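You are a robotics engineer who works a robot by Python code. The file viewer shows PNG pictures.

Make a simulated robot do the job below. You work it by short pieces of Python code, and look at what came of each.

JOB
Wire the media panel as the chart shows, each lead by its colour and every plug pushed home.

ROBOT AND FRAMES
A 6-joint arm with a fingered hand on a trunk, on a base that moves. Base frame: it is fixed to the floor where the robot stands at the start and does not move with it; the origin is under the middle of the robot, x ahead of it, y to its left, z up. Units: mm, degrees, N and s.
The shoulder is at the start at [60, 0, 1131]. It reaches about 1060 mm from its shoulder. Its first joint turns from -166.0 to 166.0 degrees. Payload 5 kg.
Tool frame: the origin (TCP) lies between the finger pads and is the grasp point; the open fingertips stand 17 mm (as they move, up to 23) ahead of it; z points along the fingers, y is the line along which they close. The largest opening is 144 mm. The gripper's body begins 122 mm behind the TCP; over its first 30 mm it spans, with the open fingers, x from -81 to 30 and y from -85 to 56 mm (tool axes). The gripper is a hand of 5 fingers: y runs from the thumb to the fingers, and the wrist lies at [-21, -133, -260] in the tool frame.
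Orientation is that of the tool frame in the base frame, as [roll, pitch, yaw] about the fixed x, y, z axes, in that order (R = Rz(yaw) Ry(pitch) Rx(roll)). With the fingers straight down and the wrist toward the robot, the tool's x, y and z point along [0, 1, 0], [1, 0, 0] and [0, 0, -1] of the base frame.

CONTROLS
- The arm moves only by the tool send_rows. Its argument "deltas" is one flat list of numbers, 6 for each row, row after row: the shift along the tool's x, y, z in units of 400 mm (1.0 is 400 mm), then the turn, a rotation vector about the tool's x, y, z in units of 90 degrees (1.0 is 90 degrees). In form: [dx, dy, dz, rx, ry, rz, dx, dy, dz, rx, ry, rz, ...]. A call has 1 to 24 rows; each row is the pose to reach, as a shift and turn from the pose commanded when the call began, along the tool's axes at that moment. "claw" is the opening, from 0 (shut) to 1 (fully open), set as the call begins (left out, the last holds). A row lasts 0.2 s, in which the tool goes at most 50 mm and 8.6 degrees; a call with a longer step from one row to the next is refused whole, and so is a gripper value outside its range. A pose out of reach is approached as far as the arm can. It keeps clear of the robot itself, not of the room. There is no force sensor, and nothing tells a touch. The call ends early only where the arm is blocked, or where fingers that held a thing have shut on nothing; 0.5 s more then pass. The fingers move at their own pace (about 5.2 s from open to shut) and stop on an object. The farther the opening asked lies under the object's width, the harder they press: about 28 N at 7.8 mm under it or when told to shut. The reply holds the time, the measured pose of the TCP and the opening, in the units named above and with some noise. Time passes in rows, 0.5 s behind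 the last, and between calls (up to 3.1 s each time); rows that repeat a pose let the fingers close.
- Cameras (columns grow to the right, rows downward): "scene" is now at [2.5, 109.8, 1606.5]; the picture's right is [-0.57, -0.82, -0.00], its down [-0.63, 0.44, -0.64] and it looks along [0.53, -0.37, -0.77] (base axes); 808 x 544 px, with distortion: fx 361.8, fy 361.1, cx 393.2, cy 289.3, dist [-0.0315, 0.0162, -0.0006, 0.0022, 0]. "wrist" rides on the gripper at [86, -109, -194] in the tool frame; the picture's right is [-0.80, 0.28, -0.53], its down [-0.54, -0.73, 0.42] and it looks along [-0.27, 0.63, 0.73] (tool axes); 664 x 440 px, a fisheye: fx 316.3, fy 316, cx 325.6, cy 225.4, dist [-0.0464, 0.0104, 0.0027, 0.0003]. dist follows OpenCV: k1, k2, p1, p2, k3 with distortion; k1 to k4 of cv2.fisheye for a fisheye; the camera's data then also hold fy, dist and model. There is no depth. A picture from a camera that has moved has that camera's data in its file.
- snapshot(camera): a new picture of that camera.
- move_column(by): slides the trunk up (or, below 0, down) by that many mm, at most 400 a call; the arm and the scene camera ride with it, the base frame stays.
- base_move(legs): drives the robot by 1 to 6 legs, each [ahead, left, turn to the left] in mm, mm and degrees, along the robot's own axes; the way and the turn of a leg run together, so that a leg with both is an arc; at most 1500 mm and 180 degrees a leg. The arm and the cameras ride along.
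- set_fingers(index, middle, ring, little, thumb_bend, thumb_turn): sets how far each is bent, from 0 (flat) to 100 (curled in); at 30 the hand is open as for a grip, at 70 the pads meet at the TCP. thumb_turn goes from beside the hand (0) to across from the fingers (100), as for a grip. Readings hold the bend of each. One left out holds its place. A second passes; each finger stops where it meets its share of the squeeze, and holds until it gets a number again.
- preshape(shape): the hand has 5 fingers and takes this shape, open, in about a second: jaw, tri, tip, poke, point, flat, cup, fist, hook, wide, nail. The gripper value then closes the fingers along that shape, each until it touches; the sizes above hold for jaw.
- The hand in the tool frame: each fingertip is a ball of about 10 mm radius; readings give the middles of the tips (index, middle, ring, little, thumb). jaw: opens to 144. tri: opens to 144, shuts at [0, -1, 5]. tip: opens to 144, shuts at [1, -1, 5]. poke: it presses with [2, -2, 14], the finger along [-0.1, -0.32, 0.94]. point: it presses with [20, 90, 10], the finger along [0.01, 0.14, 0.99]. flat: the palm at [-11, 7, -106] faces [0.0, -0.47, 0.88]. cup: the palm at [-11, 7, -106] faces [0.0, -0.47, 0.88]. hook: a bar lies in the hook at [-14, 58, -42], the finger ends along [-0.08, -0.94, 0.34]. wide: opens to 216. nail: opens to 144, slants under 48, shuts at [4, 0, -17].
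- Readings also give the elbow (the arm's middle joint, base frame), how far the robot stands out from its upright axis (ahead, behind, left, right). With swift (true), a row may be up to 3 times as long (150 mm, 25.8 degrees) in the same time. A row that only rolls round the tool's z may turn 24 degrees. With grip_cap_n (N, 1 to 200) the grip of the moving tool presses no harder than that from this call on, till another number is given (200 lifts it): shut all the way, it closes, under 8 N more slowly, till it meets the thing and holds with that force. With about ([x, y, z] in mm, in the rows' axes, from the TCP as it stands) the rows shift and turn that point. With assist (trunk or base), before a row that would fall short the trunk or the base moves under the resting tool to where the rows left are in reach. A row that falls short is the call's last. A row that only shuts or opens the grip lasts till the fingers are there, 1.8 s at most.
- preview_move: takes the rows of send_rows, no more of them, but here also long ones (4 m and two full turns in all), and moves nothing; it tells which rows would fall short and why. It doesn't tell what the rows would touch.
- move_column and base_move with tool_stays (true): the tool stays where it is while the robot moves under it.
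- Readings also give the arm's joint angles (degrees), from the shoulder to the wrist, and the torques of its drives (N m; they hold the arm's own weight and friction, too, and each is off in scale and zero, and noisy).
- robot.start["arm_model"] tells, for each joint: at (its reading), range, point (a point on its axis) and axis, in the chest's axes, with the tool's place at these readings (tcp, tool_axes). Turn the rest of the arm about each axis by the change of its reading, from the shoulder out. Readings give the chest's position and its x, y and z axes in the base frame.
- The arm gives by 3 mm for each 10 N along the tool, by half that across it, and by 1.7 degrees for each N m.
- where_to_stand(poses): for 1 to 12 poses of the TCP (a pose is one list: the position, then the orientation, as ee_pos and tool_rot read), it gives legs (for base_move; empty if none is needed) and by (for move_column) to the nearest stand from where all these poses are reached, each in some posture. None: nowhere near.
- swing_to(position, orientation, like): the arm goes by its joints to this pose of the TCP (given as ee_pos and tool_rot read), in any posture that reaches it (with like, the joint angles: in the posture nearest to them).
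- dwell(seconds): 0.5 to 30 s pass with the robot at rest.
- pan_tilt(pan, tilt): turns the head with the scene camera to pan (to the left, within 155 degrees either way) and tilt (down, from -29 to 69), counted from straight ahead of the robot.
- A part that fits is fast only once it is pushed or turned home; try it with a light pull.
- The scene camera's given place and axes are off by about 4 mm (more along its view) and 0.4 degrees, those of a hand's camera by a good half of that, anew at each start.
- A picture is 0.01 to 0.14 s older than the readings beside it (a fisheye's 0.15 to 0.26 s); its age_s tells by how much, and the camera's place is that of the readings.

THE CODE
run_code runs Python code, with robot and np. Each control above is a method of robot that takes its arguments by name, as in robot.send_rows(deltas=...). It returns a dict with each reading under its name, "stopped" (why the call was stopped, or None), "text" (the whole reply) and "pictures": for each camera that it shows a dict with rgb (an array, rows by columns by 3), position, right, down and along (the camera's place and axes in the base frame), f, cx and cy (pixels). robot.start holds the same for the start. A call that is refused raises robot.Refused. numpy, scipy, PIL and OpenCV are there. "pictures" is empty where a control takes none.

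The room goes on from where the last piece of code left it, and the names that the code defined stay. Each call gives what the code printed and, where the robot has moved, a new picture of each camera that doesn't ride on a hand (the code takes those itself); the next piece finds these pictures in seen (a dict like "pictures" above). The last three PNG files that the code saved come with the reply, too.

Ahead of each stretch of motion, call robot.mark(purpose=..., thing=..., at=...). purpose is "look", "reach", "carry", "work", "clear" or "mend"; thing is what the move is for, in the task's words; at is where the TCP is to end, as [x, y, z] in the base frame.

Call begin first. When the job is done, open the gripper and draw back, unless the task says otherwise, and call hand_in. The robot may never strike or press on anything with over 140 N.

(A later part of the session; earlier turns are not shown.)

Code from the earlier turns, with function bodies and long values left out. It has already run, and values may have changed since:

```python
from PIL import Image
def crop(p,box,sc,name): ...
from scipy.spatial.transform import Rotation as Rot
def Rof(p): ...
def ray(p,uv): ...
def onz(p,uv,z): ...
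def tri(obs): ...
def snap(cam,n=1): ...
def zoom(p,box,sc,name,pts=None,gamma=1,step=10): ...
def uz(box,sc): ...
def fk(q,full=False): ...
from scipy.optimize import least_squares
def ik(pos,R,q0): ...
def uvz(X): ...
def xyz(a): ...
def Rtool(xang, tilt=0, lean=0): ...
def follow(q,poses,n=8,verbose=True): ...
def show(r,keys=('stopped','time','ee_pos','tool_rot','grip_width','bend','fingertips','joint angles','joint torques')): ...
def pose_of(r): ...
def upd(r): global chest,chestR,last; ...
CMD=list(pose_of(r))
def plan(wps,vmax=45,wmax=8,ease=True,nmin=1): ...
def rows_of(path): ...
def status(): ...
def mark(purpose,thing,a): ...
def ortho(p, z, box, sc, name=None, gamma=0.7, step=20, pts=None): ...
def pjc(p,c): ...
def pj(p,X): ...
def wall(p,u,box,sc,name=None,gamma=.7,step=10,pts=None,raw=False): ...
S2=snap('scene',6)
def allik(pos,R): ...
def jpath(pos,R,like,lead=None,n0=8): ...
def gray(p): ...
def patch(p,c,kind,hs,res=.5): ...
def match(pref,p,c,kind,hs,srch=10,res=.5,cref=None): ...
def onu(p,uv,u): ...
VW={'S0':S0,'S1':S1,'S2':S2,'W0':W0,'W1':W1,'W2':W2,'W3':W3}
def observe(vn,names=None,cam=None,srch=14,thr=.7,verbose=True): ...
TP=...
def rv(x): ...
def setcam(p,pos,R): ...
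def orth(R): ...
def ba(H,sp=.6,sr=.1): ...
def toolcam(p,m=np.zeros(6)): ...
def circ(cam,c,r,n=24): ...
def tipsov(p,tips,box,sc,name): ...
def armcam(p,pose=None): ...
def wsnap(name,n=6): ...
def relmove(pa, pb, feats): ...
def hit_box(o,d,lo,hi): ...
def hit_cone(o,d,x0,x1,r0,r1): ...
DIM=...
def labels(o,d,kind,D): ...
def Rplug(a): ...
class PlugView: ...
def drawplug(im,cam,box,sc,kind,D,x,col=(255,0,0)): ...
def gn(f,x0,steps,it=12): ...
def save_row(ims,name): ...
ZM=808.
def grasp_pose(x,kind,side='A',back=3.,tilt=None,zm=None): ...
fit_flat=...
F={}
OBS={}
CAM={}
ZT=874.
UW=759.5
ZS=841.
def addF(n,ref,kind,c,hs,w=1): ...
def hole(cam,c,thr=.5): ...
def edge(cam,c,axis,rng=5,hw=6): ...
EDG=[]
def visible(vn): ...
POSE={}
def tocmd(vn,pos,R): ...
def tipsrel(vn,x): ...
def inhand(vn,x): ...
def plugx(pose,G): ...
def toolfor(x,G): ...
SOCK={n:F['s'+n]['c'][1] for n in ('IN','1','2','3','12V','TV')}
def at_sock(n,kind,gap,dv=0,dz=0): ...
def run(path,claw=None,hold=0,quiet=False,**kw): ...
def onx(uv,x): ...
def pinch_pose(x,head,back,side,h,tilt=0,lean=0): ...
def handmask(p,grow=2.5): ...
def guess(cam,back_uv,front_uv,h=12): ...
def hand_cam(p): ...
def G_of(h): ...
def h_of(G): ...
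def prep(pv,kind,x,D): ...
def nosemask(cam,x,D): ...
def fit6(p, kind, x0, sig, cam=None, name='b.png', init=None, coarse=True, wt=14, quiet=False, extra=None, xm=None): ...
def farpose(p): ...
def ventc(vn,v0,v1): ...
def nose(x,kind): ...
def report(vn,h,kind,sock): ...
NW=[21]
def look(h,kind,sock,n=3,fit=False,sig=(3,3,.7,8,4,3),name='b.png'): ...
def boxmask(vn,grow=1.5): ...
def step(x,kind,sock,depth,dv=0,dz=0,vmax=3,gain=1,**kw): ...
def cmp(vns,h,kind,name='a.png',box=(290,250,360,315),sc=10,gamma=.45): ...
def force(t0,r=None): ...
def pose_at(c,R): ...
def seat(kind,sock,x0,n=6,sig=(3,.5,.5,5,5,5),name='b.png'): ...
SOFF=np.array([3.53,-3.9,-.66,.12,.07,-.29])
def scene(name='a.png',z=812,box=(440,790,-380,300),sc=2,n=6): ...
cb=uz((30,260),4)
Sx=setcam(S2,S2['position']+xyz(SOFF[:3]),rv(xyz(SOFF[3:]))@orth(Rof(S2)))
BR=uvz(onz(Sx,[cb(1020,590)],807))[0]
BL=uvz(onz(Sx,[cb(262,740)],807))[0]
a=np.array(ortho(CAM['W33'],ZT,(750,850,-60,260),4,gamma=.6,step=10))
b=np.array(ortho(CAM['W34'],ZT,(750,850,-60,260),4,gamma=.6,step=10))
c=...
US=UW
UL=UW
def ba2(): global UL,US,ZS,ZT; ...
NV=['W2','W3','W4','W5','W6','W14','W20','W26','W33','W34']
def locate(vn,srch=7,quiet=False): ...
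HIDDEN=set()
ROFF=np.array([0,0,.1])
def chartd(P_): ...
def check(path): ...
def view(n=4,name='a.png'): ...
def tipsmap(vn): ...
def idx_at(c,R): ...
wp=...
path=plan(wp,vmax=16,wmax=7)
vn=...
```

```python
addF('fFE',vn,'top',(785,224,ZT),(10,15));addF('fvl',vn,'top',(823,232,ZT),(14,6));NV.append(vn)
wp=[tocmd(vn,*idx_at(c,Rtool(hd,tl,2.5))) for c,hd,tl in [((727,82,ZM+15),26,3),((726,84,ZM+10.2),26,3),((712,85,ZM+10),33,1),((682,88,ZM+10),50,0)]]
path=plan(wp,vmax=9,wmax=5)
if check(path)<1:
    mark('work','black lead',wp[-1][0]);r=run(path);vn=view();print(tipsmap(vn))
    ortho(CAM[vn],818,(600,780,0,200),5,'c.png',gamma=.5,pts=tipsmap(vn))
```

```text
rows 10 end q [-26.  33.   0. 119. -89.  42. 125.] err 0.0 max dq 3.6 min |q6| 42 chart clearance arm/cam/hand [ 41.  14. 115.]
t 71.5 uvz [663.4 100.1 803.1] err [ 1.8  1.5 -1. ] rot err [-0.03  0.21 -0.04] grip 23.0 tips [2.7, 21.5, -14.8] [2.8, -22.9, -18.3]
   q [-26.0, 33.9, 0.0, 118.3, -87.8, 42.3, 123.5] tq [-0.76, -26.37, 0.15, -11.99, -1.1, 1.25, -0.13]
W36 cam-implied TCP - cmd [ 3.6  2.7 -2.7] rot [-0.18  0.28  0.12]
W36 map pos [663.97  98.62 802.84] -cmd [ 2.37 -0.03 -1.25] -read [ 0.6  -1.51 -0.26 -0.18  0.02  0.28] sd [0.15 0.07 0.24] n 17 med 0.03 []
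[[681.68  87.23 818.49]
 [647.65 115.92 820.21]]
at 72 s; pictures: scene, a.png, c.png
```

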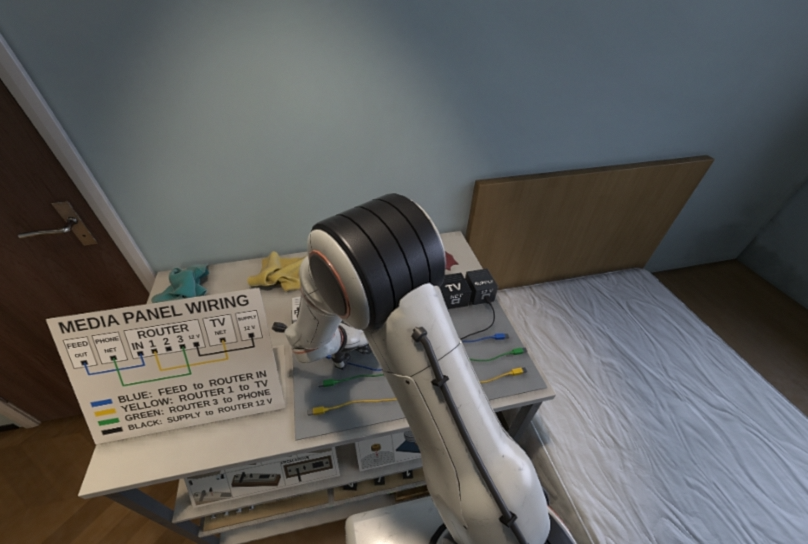

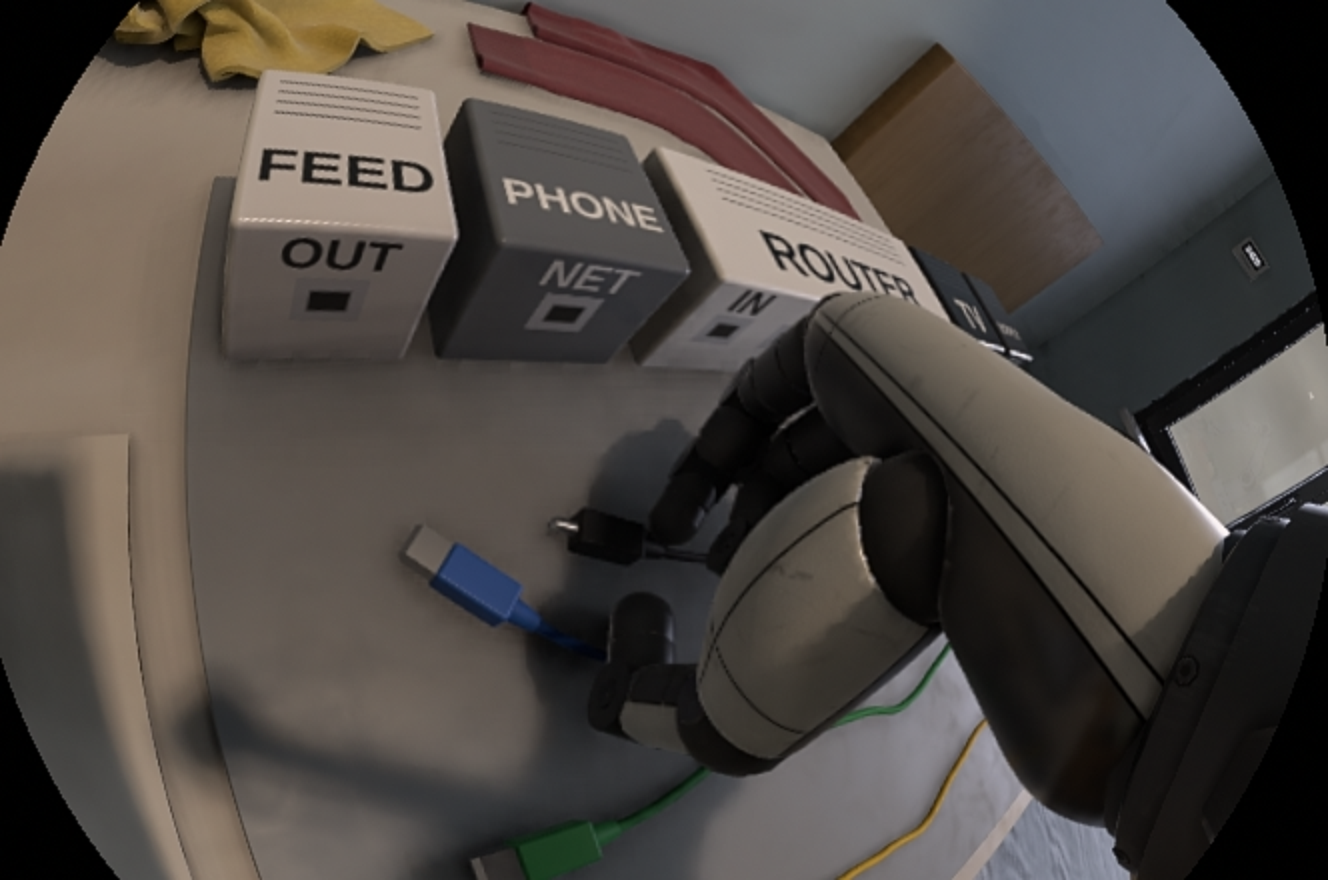

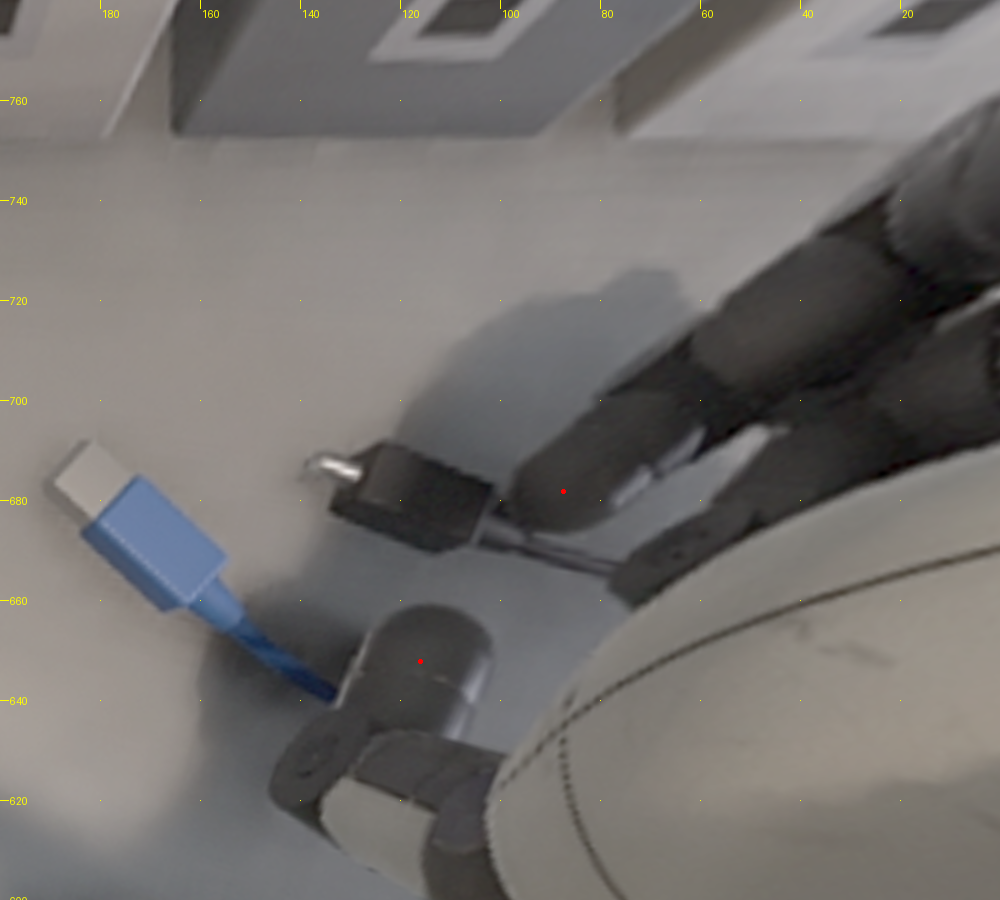

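```python
def flat(vn,kind,x0,name='b.png',zm=None):
    x0=np.array(x0,float);x0[2]=(zm or ZM)+DIM[kind]['H']/2;x0[4:]=0
    x=fit6(VW[vn],kind,x0,[6,6,0,12,0,0],cam=CAM[vn],name=name);tipsrel(vn,x);return x
NV.append(vn)
x=flat(vn,'k',[679,117,0,69,0,0]);xbl=flat(vn,'rj',[670,169,0,45,0,0],name='c.png')
PC=(VW[vn]['tips'][0]+VW[vn]['tips'][4])/2
wp=[tocmd(vn,*pinch_pose(x,58,15,-1,12.5,0,2.5)),tocmd(vn,*pinch_pose(x,x[3]-1,4,-.5,11.5,0,2.5)),tocmd(vn,*pinch_pose(x,x[3]-1,4,-.5,8.6,0,2.5))]
path=plan(wp,vmax=8,wmax=6,ease=False)
if check(path)<1:
    T0=last['joint torques'];mark('reach','black plug',wp[-1][0]);r=run(path);vn=view(name=None);print(tipsmap(vn),force(T0))
    x=flat(vn,'k',x,name='a.png')
```

```text
fit [681.42 115.75 814.    67.76   0.     0.  ] sd [0.09 0.14 0.56] rms 2.48
tips in plug frame [[-26.3, -11.0, 4.5], [-12.6, 31.3, 6.2]]
fit [672.06 167.43 813.    47.93   0.     0.  ] sd [0.06 0.06 0.25] rms 1.7
tips in plug frame [[-53.1, -60.9, 5.5], [-54.6, -16.4, 7.2]]
rows 4 end q [ -23.   33.    0.  121. -106.   32.  129.] err 0.0 max dq 4.8 min |q6| 32 chart clearance arm/cam/hand [109.  25. 122.]
t 72.9 uvz [678.8 108.7 801.1] err [ 0.6 -0.1 -0.2] rot err [-0.17  0.12 -0.12] grip 23.0 tips [2.7, 21.5, -14.8] [2.8, -22.9, -18.3]
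   q [-23.0, 33.1, 0.0, 120.6, -104.6, 32.1, 128.3] tq [-1.39, -27.22, -0.26, -12.06, -0.8, 1.48, -0.14]
W37 cam-implied TCP - cmd [ 2.2  2.2 -0.6] rot [-0.35  0.23  0.14]
W37 map pos [679.38 108.28 800.24] -cmd [ 1.17 -0.53 -1.1 ] -read [ 0.57 -0.41 -0.86 -0.08 -0.11  0.2 ] sd [0.25 0.13 0.33] n 9 med 0.03 []
[[699.54 102.48 816.01]
 [658.72 120.25 817.47]] [-2.53  0.1   3.71]
fit [680.73 115.53 814.    71.63   0.     0.  ] sd [0.15 0.2  0.93] rms 1.79
tips in plug frame [[-6.5, -22.0, 2.0], [-2.5, 22.4, 3.5]]
at 73 s; pictures: scene, b.png, c.png, a.png
```

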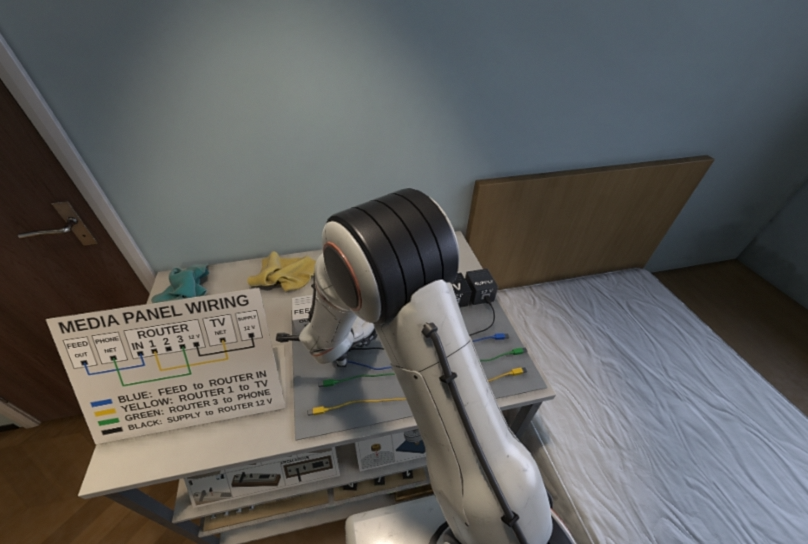

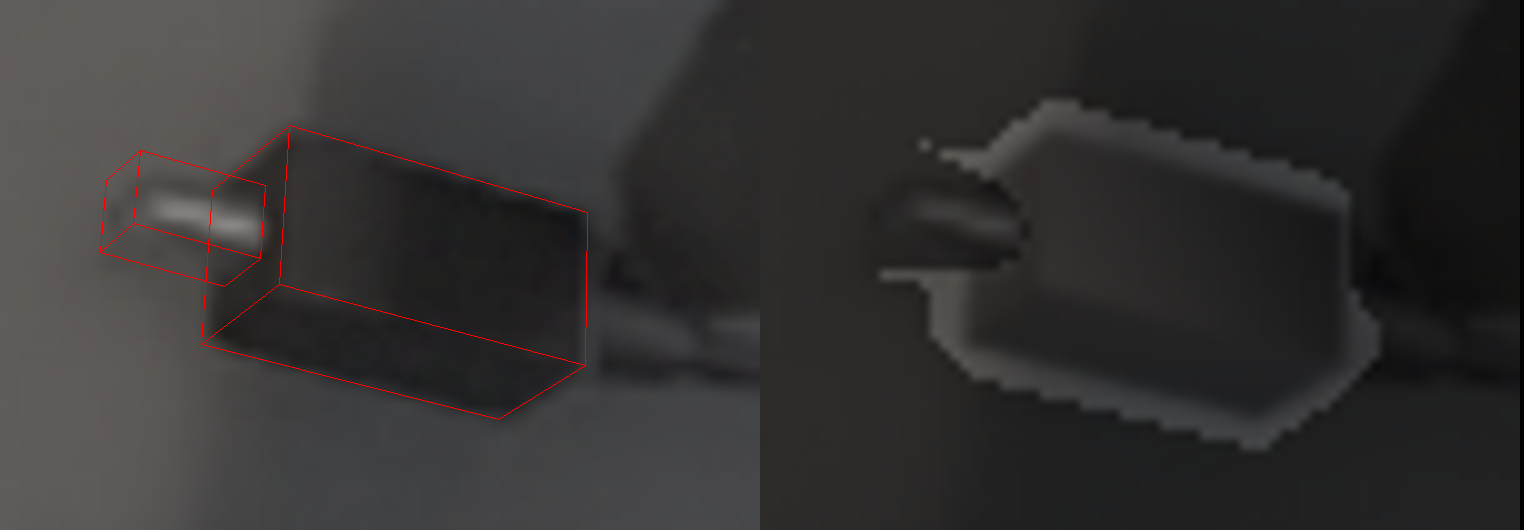

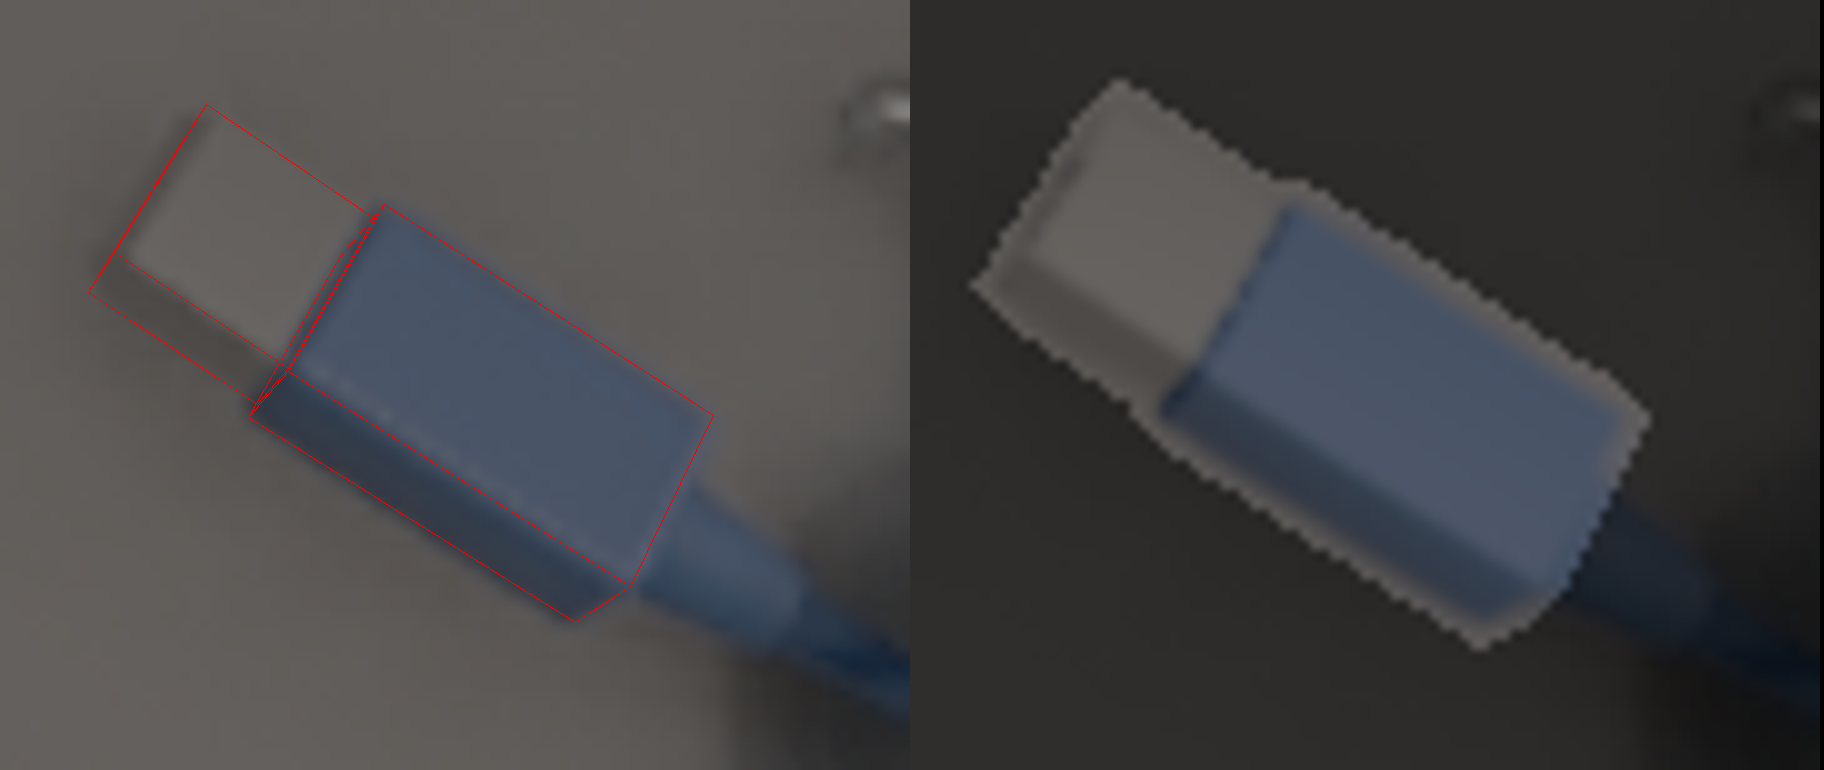

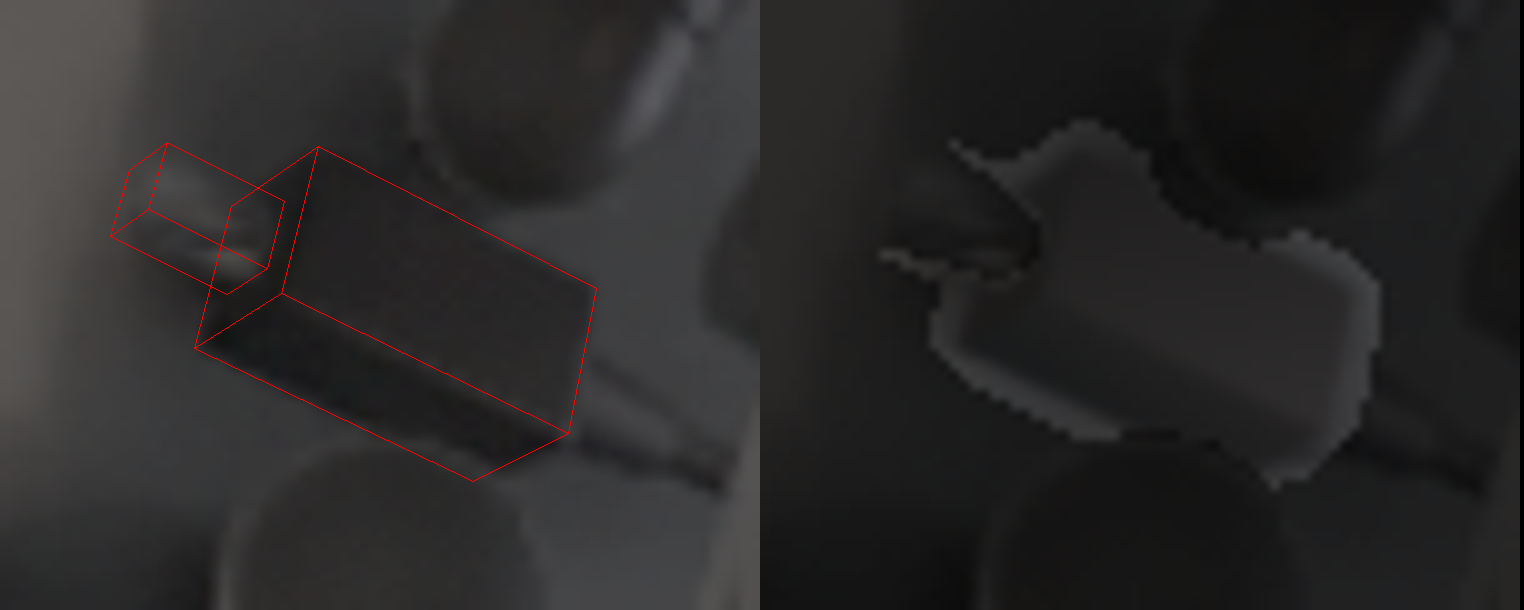

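```python
PC=np.array([3.6,-.5,-17.2])
def turned(deg,dp=(0,0,0)):
    R=rv([0,0,deg])@CMD[1];return CMD[0]+CMD[1]@PC-R@PC+xyz(dp),R
T0=last['joint torques'];r=run([turned(2.5,(0,0,-2.3))]);print(force(T0))
vn=view(name=None);x=flat(vn,'k',x,name='a.png')
```

```text
t 73.5 uvz [678.4 111.2 800. ] err [-0.   2.4  1. ] rot err [-0.21  0.02 -0.02] grip 23.0 tips [2.9, 22.0, -16.1] [2.8, -21.9, -17.7]
   q [-22.3, 33.0, 0.0, 121.0, -108.1, 30.5, 129.9] tq [-0.86, -24.63, 0.28, -10.24, -0.77, 1.07, -0.12]
[ 0.71 -0.37 -5.68]
W38 cam-implied TCP - cmd [3.  3.1 0.5] rot [-0.24  0.2   0.09]
W38 map pos [680.3  108.48 799.38] -cmd [ 1.92 -0.32  0.34] -read [ 1.93 -2.7  -0.62 -0.17  0.01 -0.01] sd [0.25 0.14 0.32] n 9 med 0.03 []
fit [680.6  115.61 814.    71.39   0.     0.  ] sd [0.15 0.19 0.94] rms 1.96
tips in plug frame [[-4.8, -23.3, 2.5], [-3.1, 20.6, 2.0]]
at 74 s; pictures: scene, a.png
```

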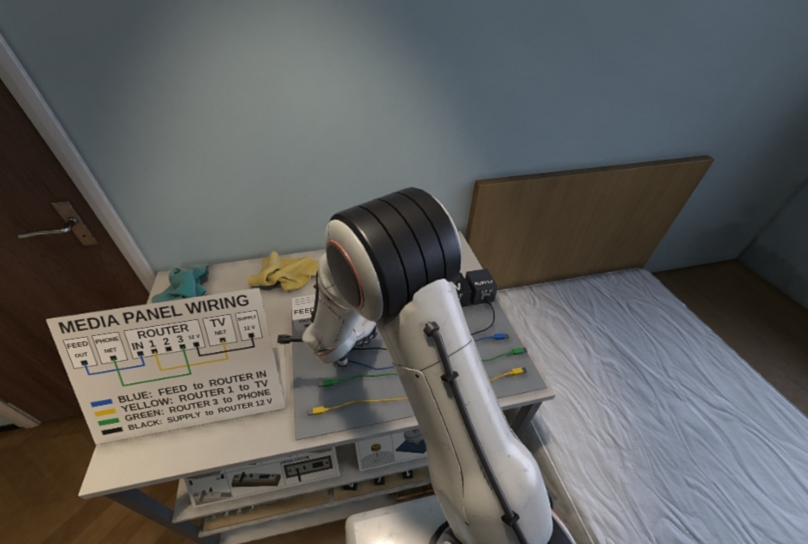

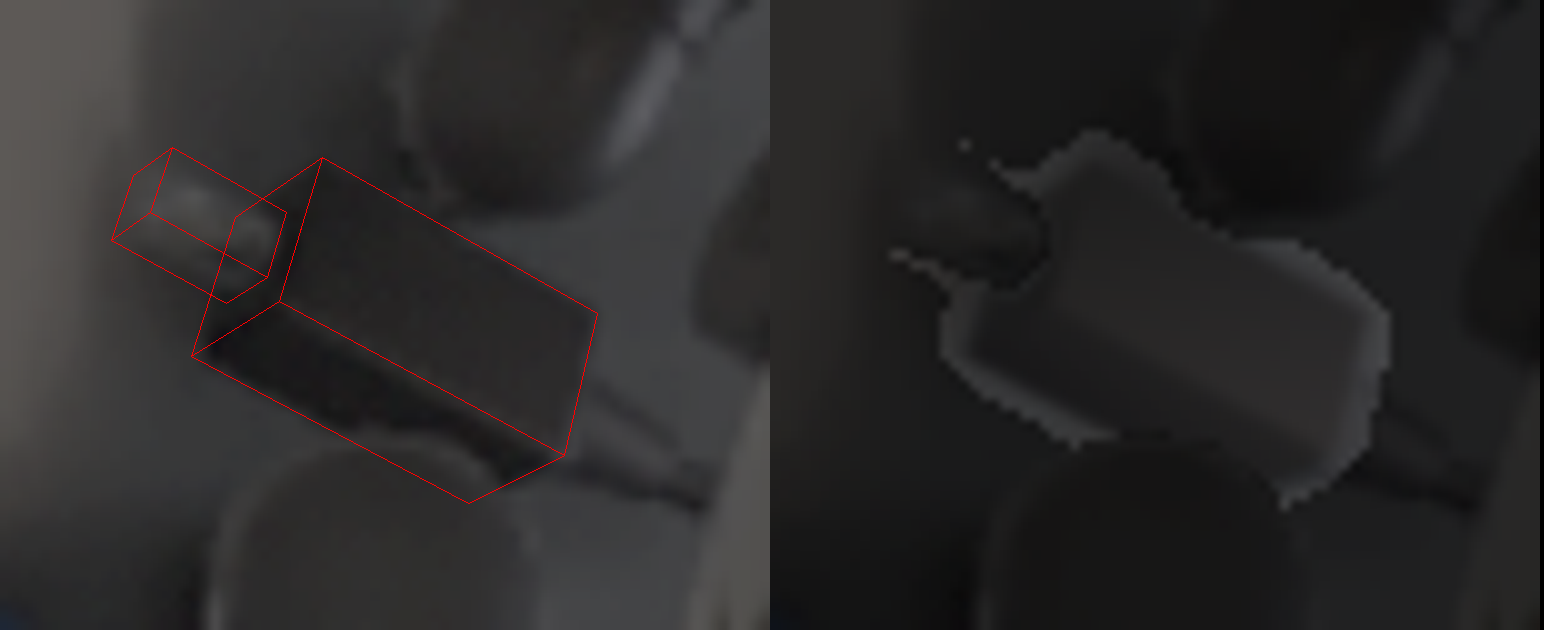

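```python
mark('reach','black plug',CMD[0]);r=run([(CMD[0],CMD[1])],claw=0,grip_cap_n=5,hold=1)
vn=view(6,None);x=flat(vn,'k',x,name='a.png');h=h_of(inhand(vn,x));print('h',h)
p1=CMD[0]+[0,0,32];mark('carry','black plug to ROUTER 12 V',p1)
r=run(plan([(p1,CMD[1])],vmax=8,ease=False))
vn=view(8,'c.png');h1=fit6(VW[vn],'k',h,[3,3,.5,8,4,3])
```

```text
t 75.0 uvz [678.5 111.2 799.8] err [0.1 2.4 0.8] rot err [-0.21  0.02 -0.02] grip 10.2 tips [3.6, 14.6, -15.9] [2.8, -18.4, -17.6]
   q [-22.3, 33.0, 0.0, 121.1, -108.2, 30.5, 130.1] tq [-1.24, -24.62, 0.03, -10.48, -0.79, 1.29, -0.15]
W39 cam-implied TCP - cmd [3.1 3.1 0.2] rot [-0.21  0.17  0.07]
W39 map pos [680.4  108.56 799.14] -cmd [ 2.02 -0.25  0.1 ] -read [ 1.93 -2.66 -0.66 -0.1  -0.01  0.14] sd [0.25 0.13 0.32] n 9 med 0.03 []
fit [678.71 115.95 814.    75.52   0.     0.  ] sd [0.19 0.22 0.93] rms 2.27
tips in plug frame [[-4.7, -17.6, 1.7], [-1.8, 15.3, 1.9]]
h [ 6.31  3.51 15.04  6.37  0.28  2.63]
t 76.2 uvz [678.7 110.  830.4] err [ 0.3  1.2 -0.6] rot err [-0.31  0.05 -0.02] grip 9.5 tips [4.1, 13.4, -16.0] [2.9, -16.7, -18.6]
   q [-22.4, 28.6, 0.0, 121.9, -100.7, 30.1, 121.9] tq [-1.17, -25.77, 0.27, -13.61, -0.95, 1.24, -0.08]
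W40 cam-implied TCP - cmd [ 1.6  2.  -2.6] rot [-0.34  0.17  0.09]
W40 map pos [679.63 108.77 825.99] -cmd [ 1.25 -0.03 -5.05] -read [ 0.96 -1.24 -4.41 -0.09  0.03  0.09] sd [0.2  0.16 0.35] n 9 med 0.01 []
fit [ 6.34  3.38 14.78  8.07  1.93  1.29] sd [0.25 0.29 0.42 0.85 1.55 1.7 ] rms 1.81
at 76 s; pictures: scene, a.png, c.png, b.png
```

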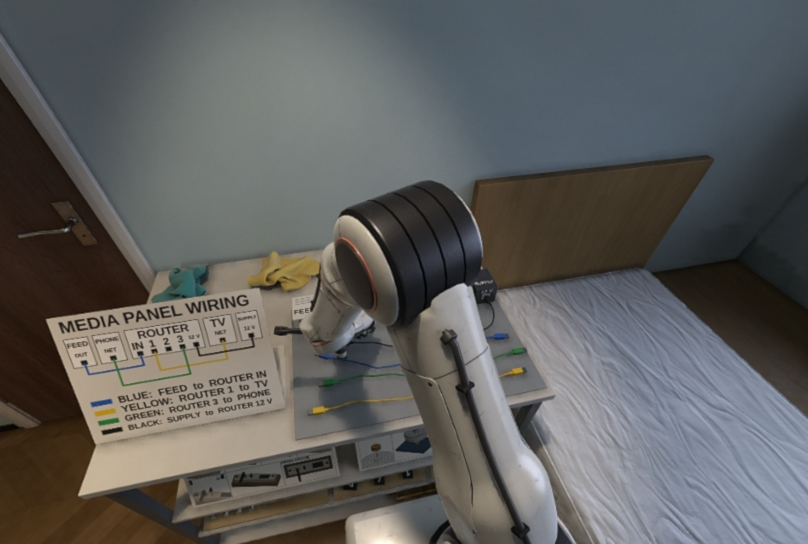

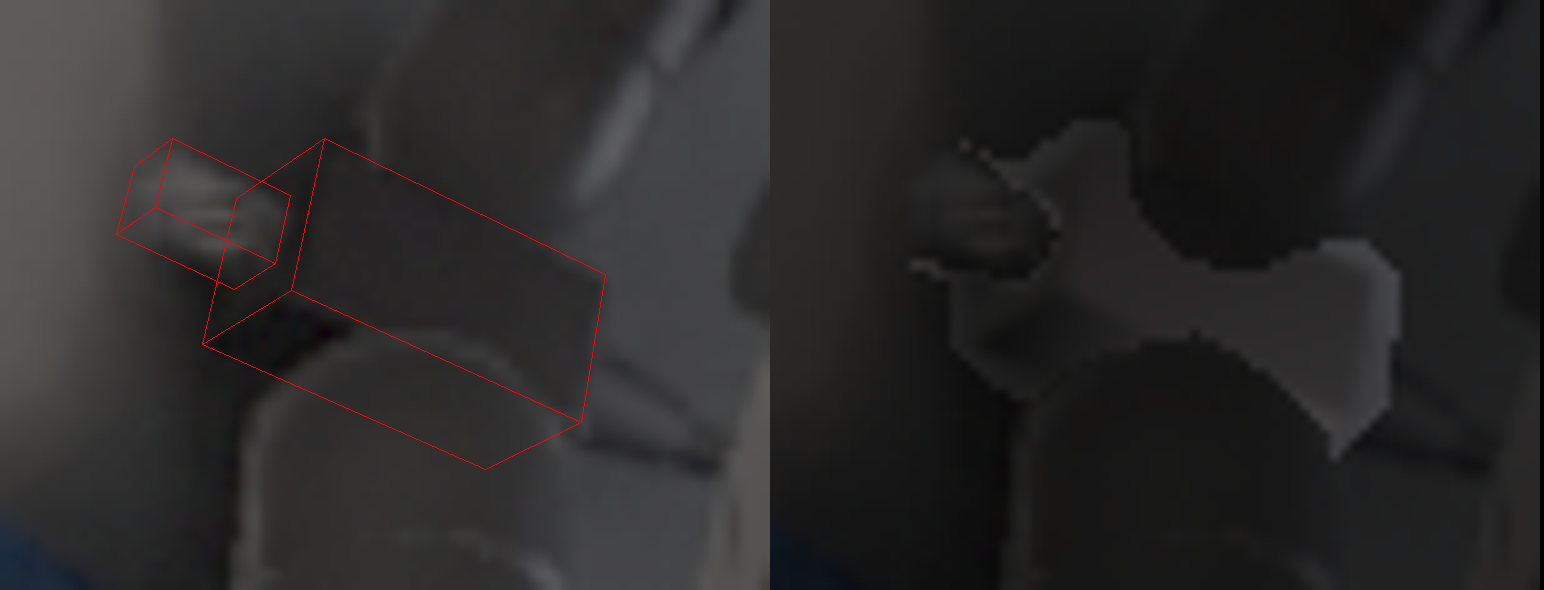

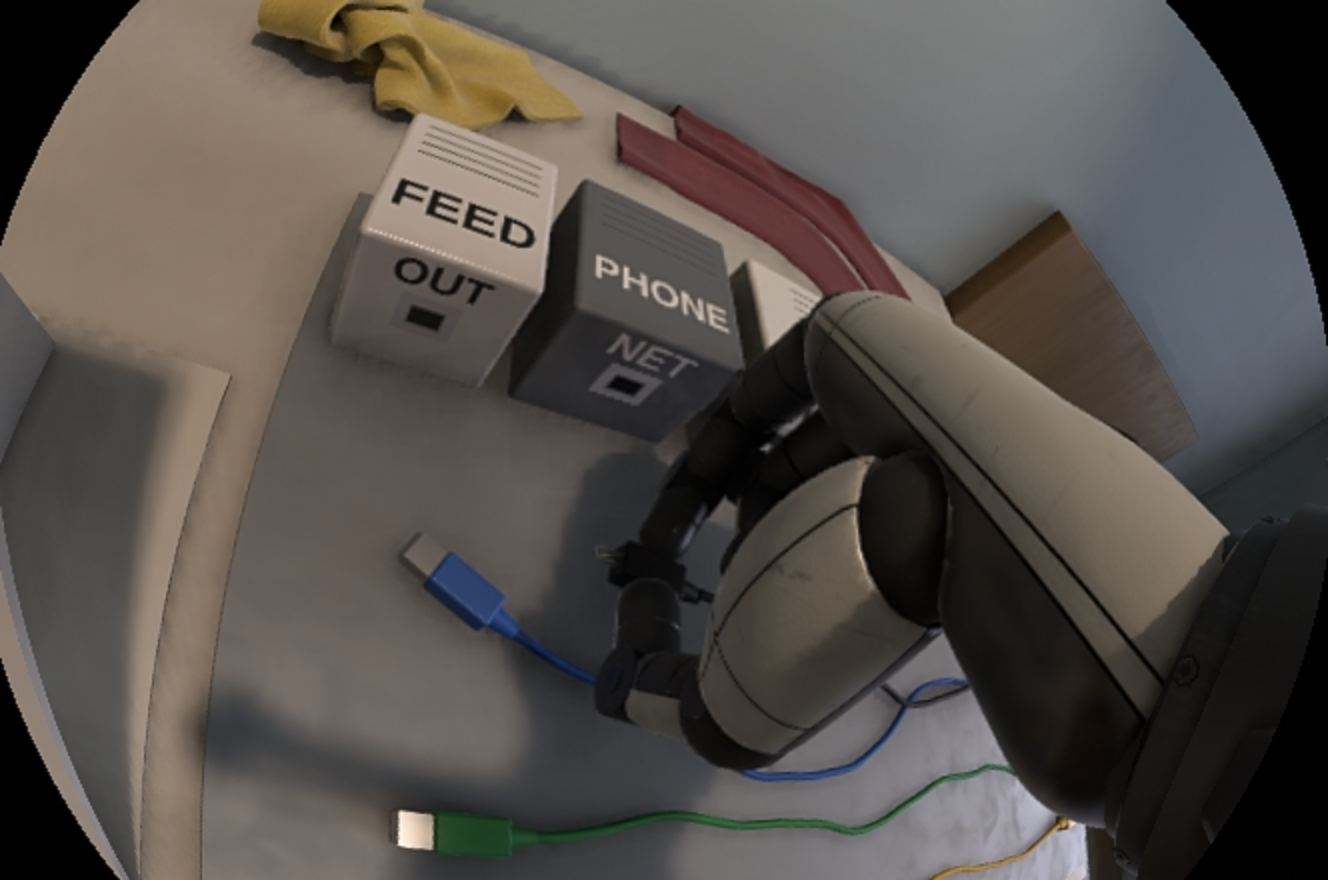

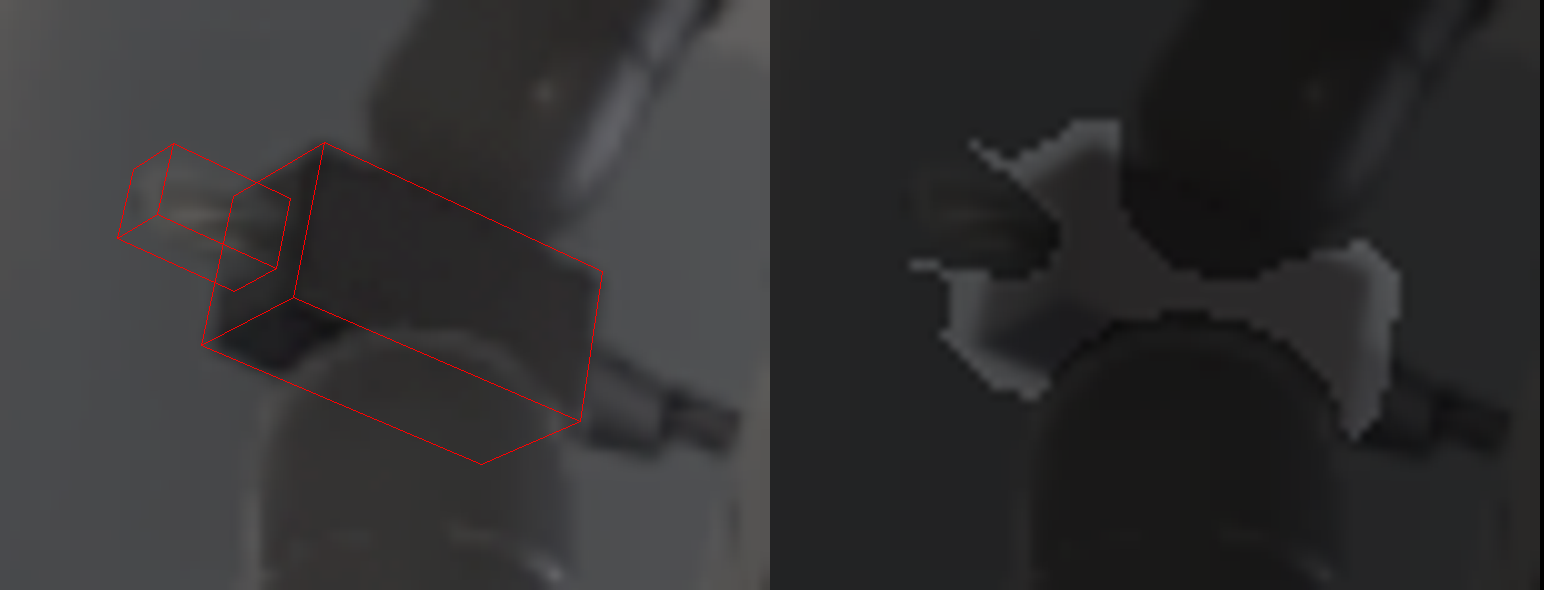

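```python
zoom(VW[vn],(420,315,500,385),12,'a.png',gamma=.6)
SC=scene('b.png',box=(540,790,-380,-60),sc=4)
zoom(VW['W32'],(360,340,500,440),9,'c.png',gamma=.5)
```

```text
at 76 s; pictures: a.png, b.png, c.png
```

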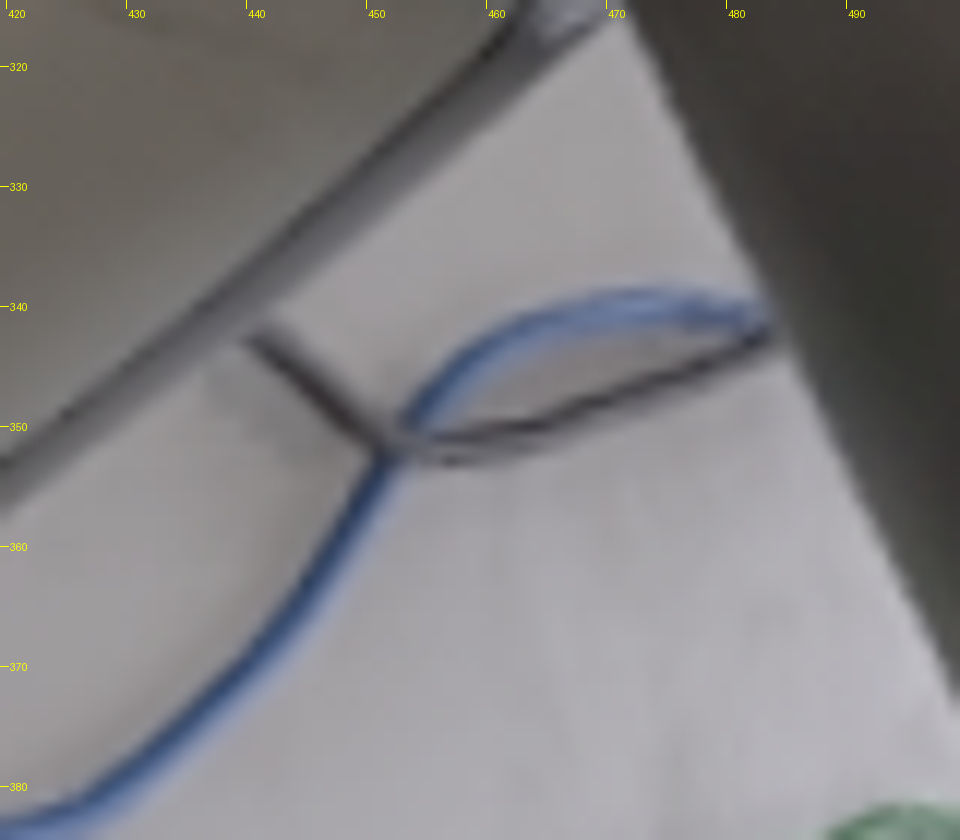

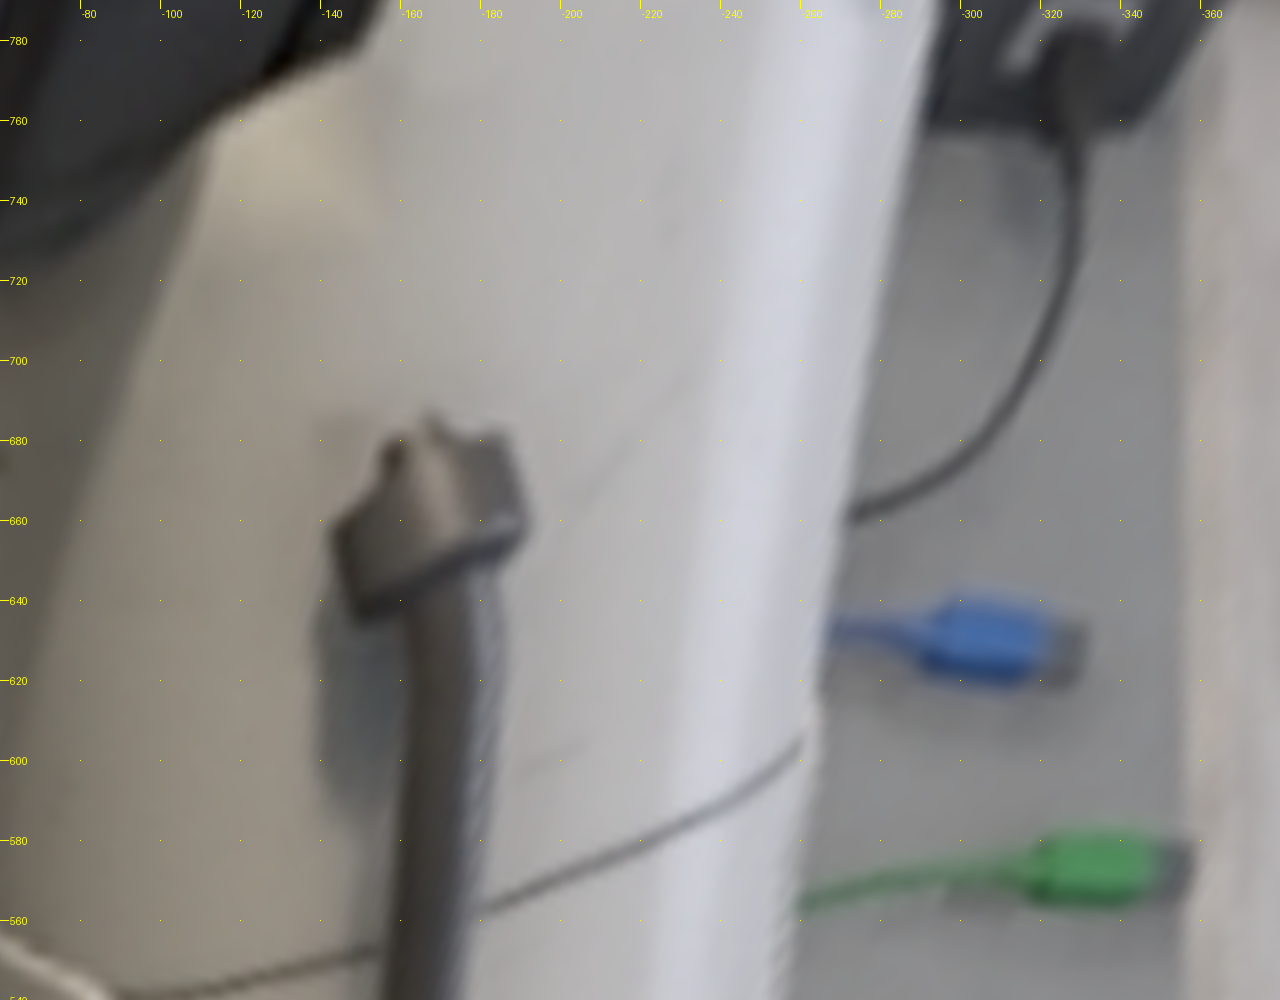

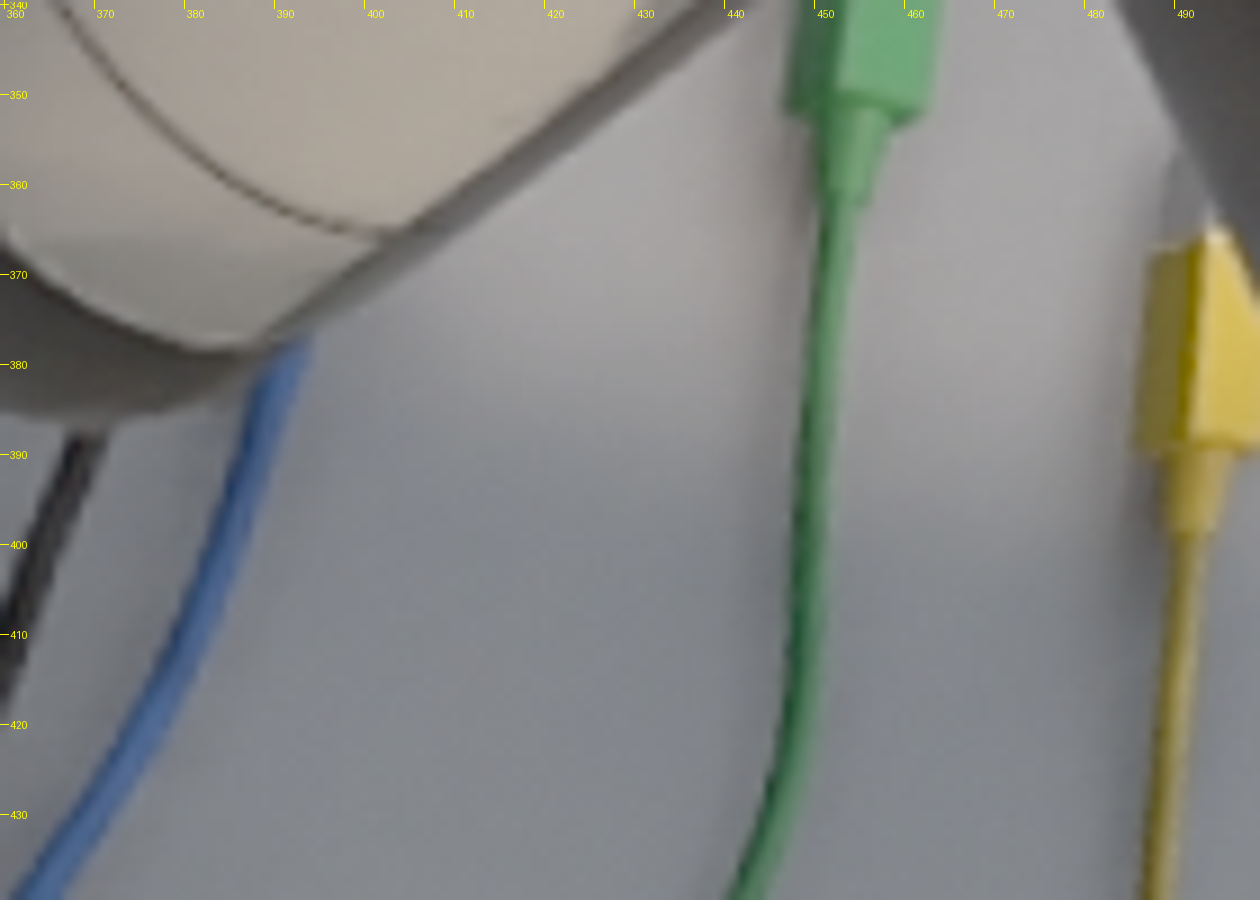

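```python
h=np.array([6.33,3.45,14.95,7.4,.8,2.2]);G=G_of(h)
def toolc(x,G,off=(-1,-.5,1.5)):
    p_,R_=toolfor(np.array(x,float),G);return p_+xyz(off),R_
tp,tR=toolc(at_sock('12V','k',17)+[0,-.7,0,2,0,0],G)
path=plan([toolc([692,65,ZS+8,38,0,0],G),toolc([708,-20,ZS+8,10,0,0],G),toolc([714,-120,ZS+2,2,0,0],G),(tp,tR)],vmax=22,wmax=7)
if check(path)<1:
    mark('carry','black plug to ROUTER 12 V',tp);r=run(path,claw=0,grip_cap_n=12)
    vn,h2,x=look(h,'k','12V',n=8,fit=True);crop(VW[vn],(0,0,664,440),2,'a.png');SC=scene('c.png')
```

```text
rows 17 end q [ -3.  44.   0.  94. -66.  70. 110.] err 0.0 max dq 5.9 min |q6| 31 chart clearance arm/cam/hand [ 90.  26. 122.]
t 80.2 uvz [ 715.5 -137.3  825.7] err [ 2.3  1.6 -0.4] rot err [-0.22  0.01  0.03] grip 8.5 tips [3.7, 12.8, -16.3] [2.9, -16.7, -18.6]
   q [-3.4, 44.2, 0.0, 93.3, -65.9, 70.7, 109.5] tq [-1.55, -32.79, 0.13, -13.1, -1.89, 0.9, -0.04]
W41 cam-implied TCP - cmd [ 2.6  3.  -1.3] rot [-0.25  0.15  0.07]
W41 map pos [ 715.19 -137.59  824.84] -cmd [ 2.    1.32 -1.28] -read [-0.28 -0.24 -0.86  0.07 -0.    0.2 ] sd [0.08 0.13 0.2 ] n 11 med 0.09 ['rB']
fit [ 5.94  3.29 14.61  4.99  1.64  1.41] sd [0.28 0.34 0.54 0.91 1.3  1.66] rms 2.76
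  nose: depth -16.42 dv -0.01 dz 0.23 ang [-0.15  0.92 -0.96]
at 80 s; pictures: scene, b.png, a.png, c.png
```

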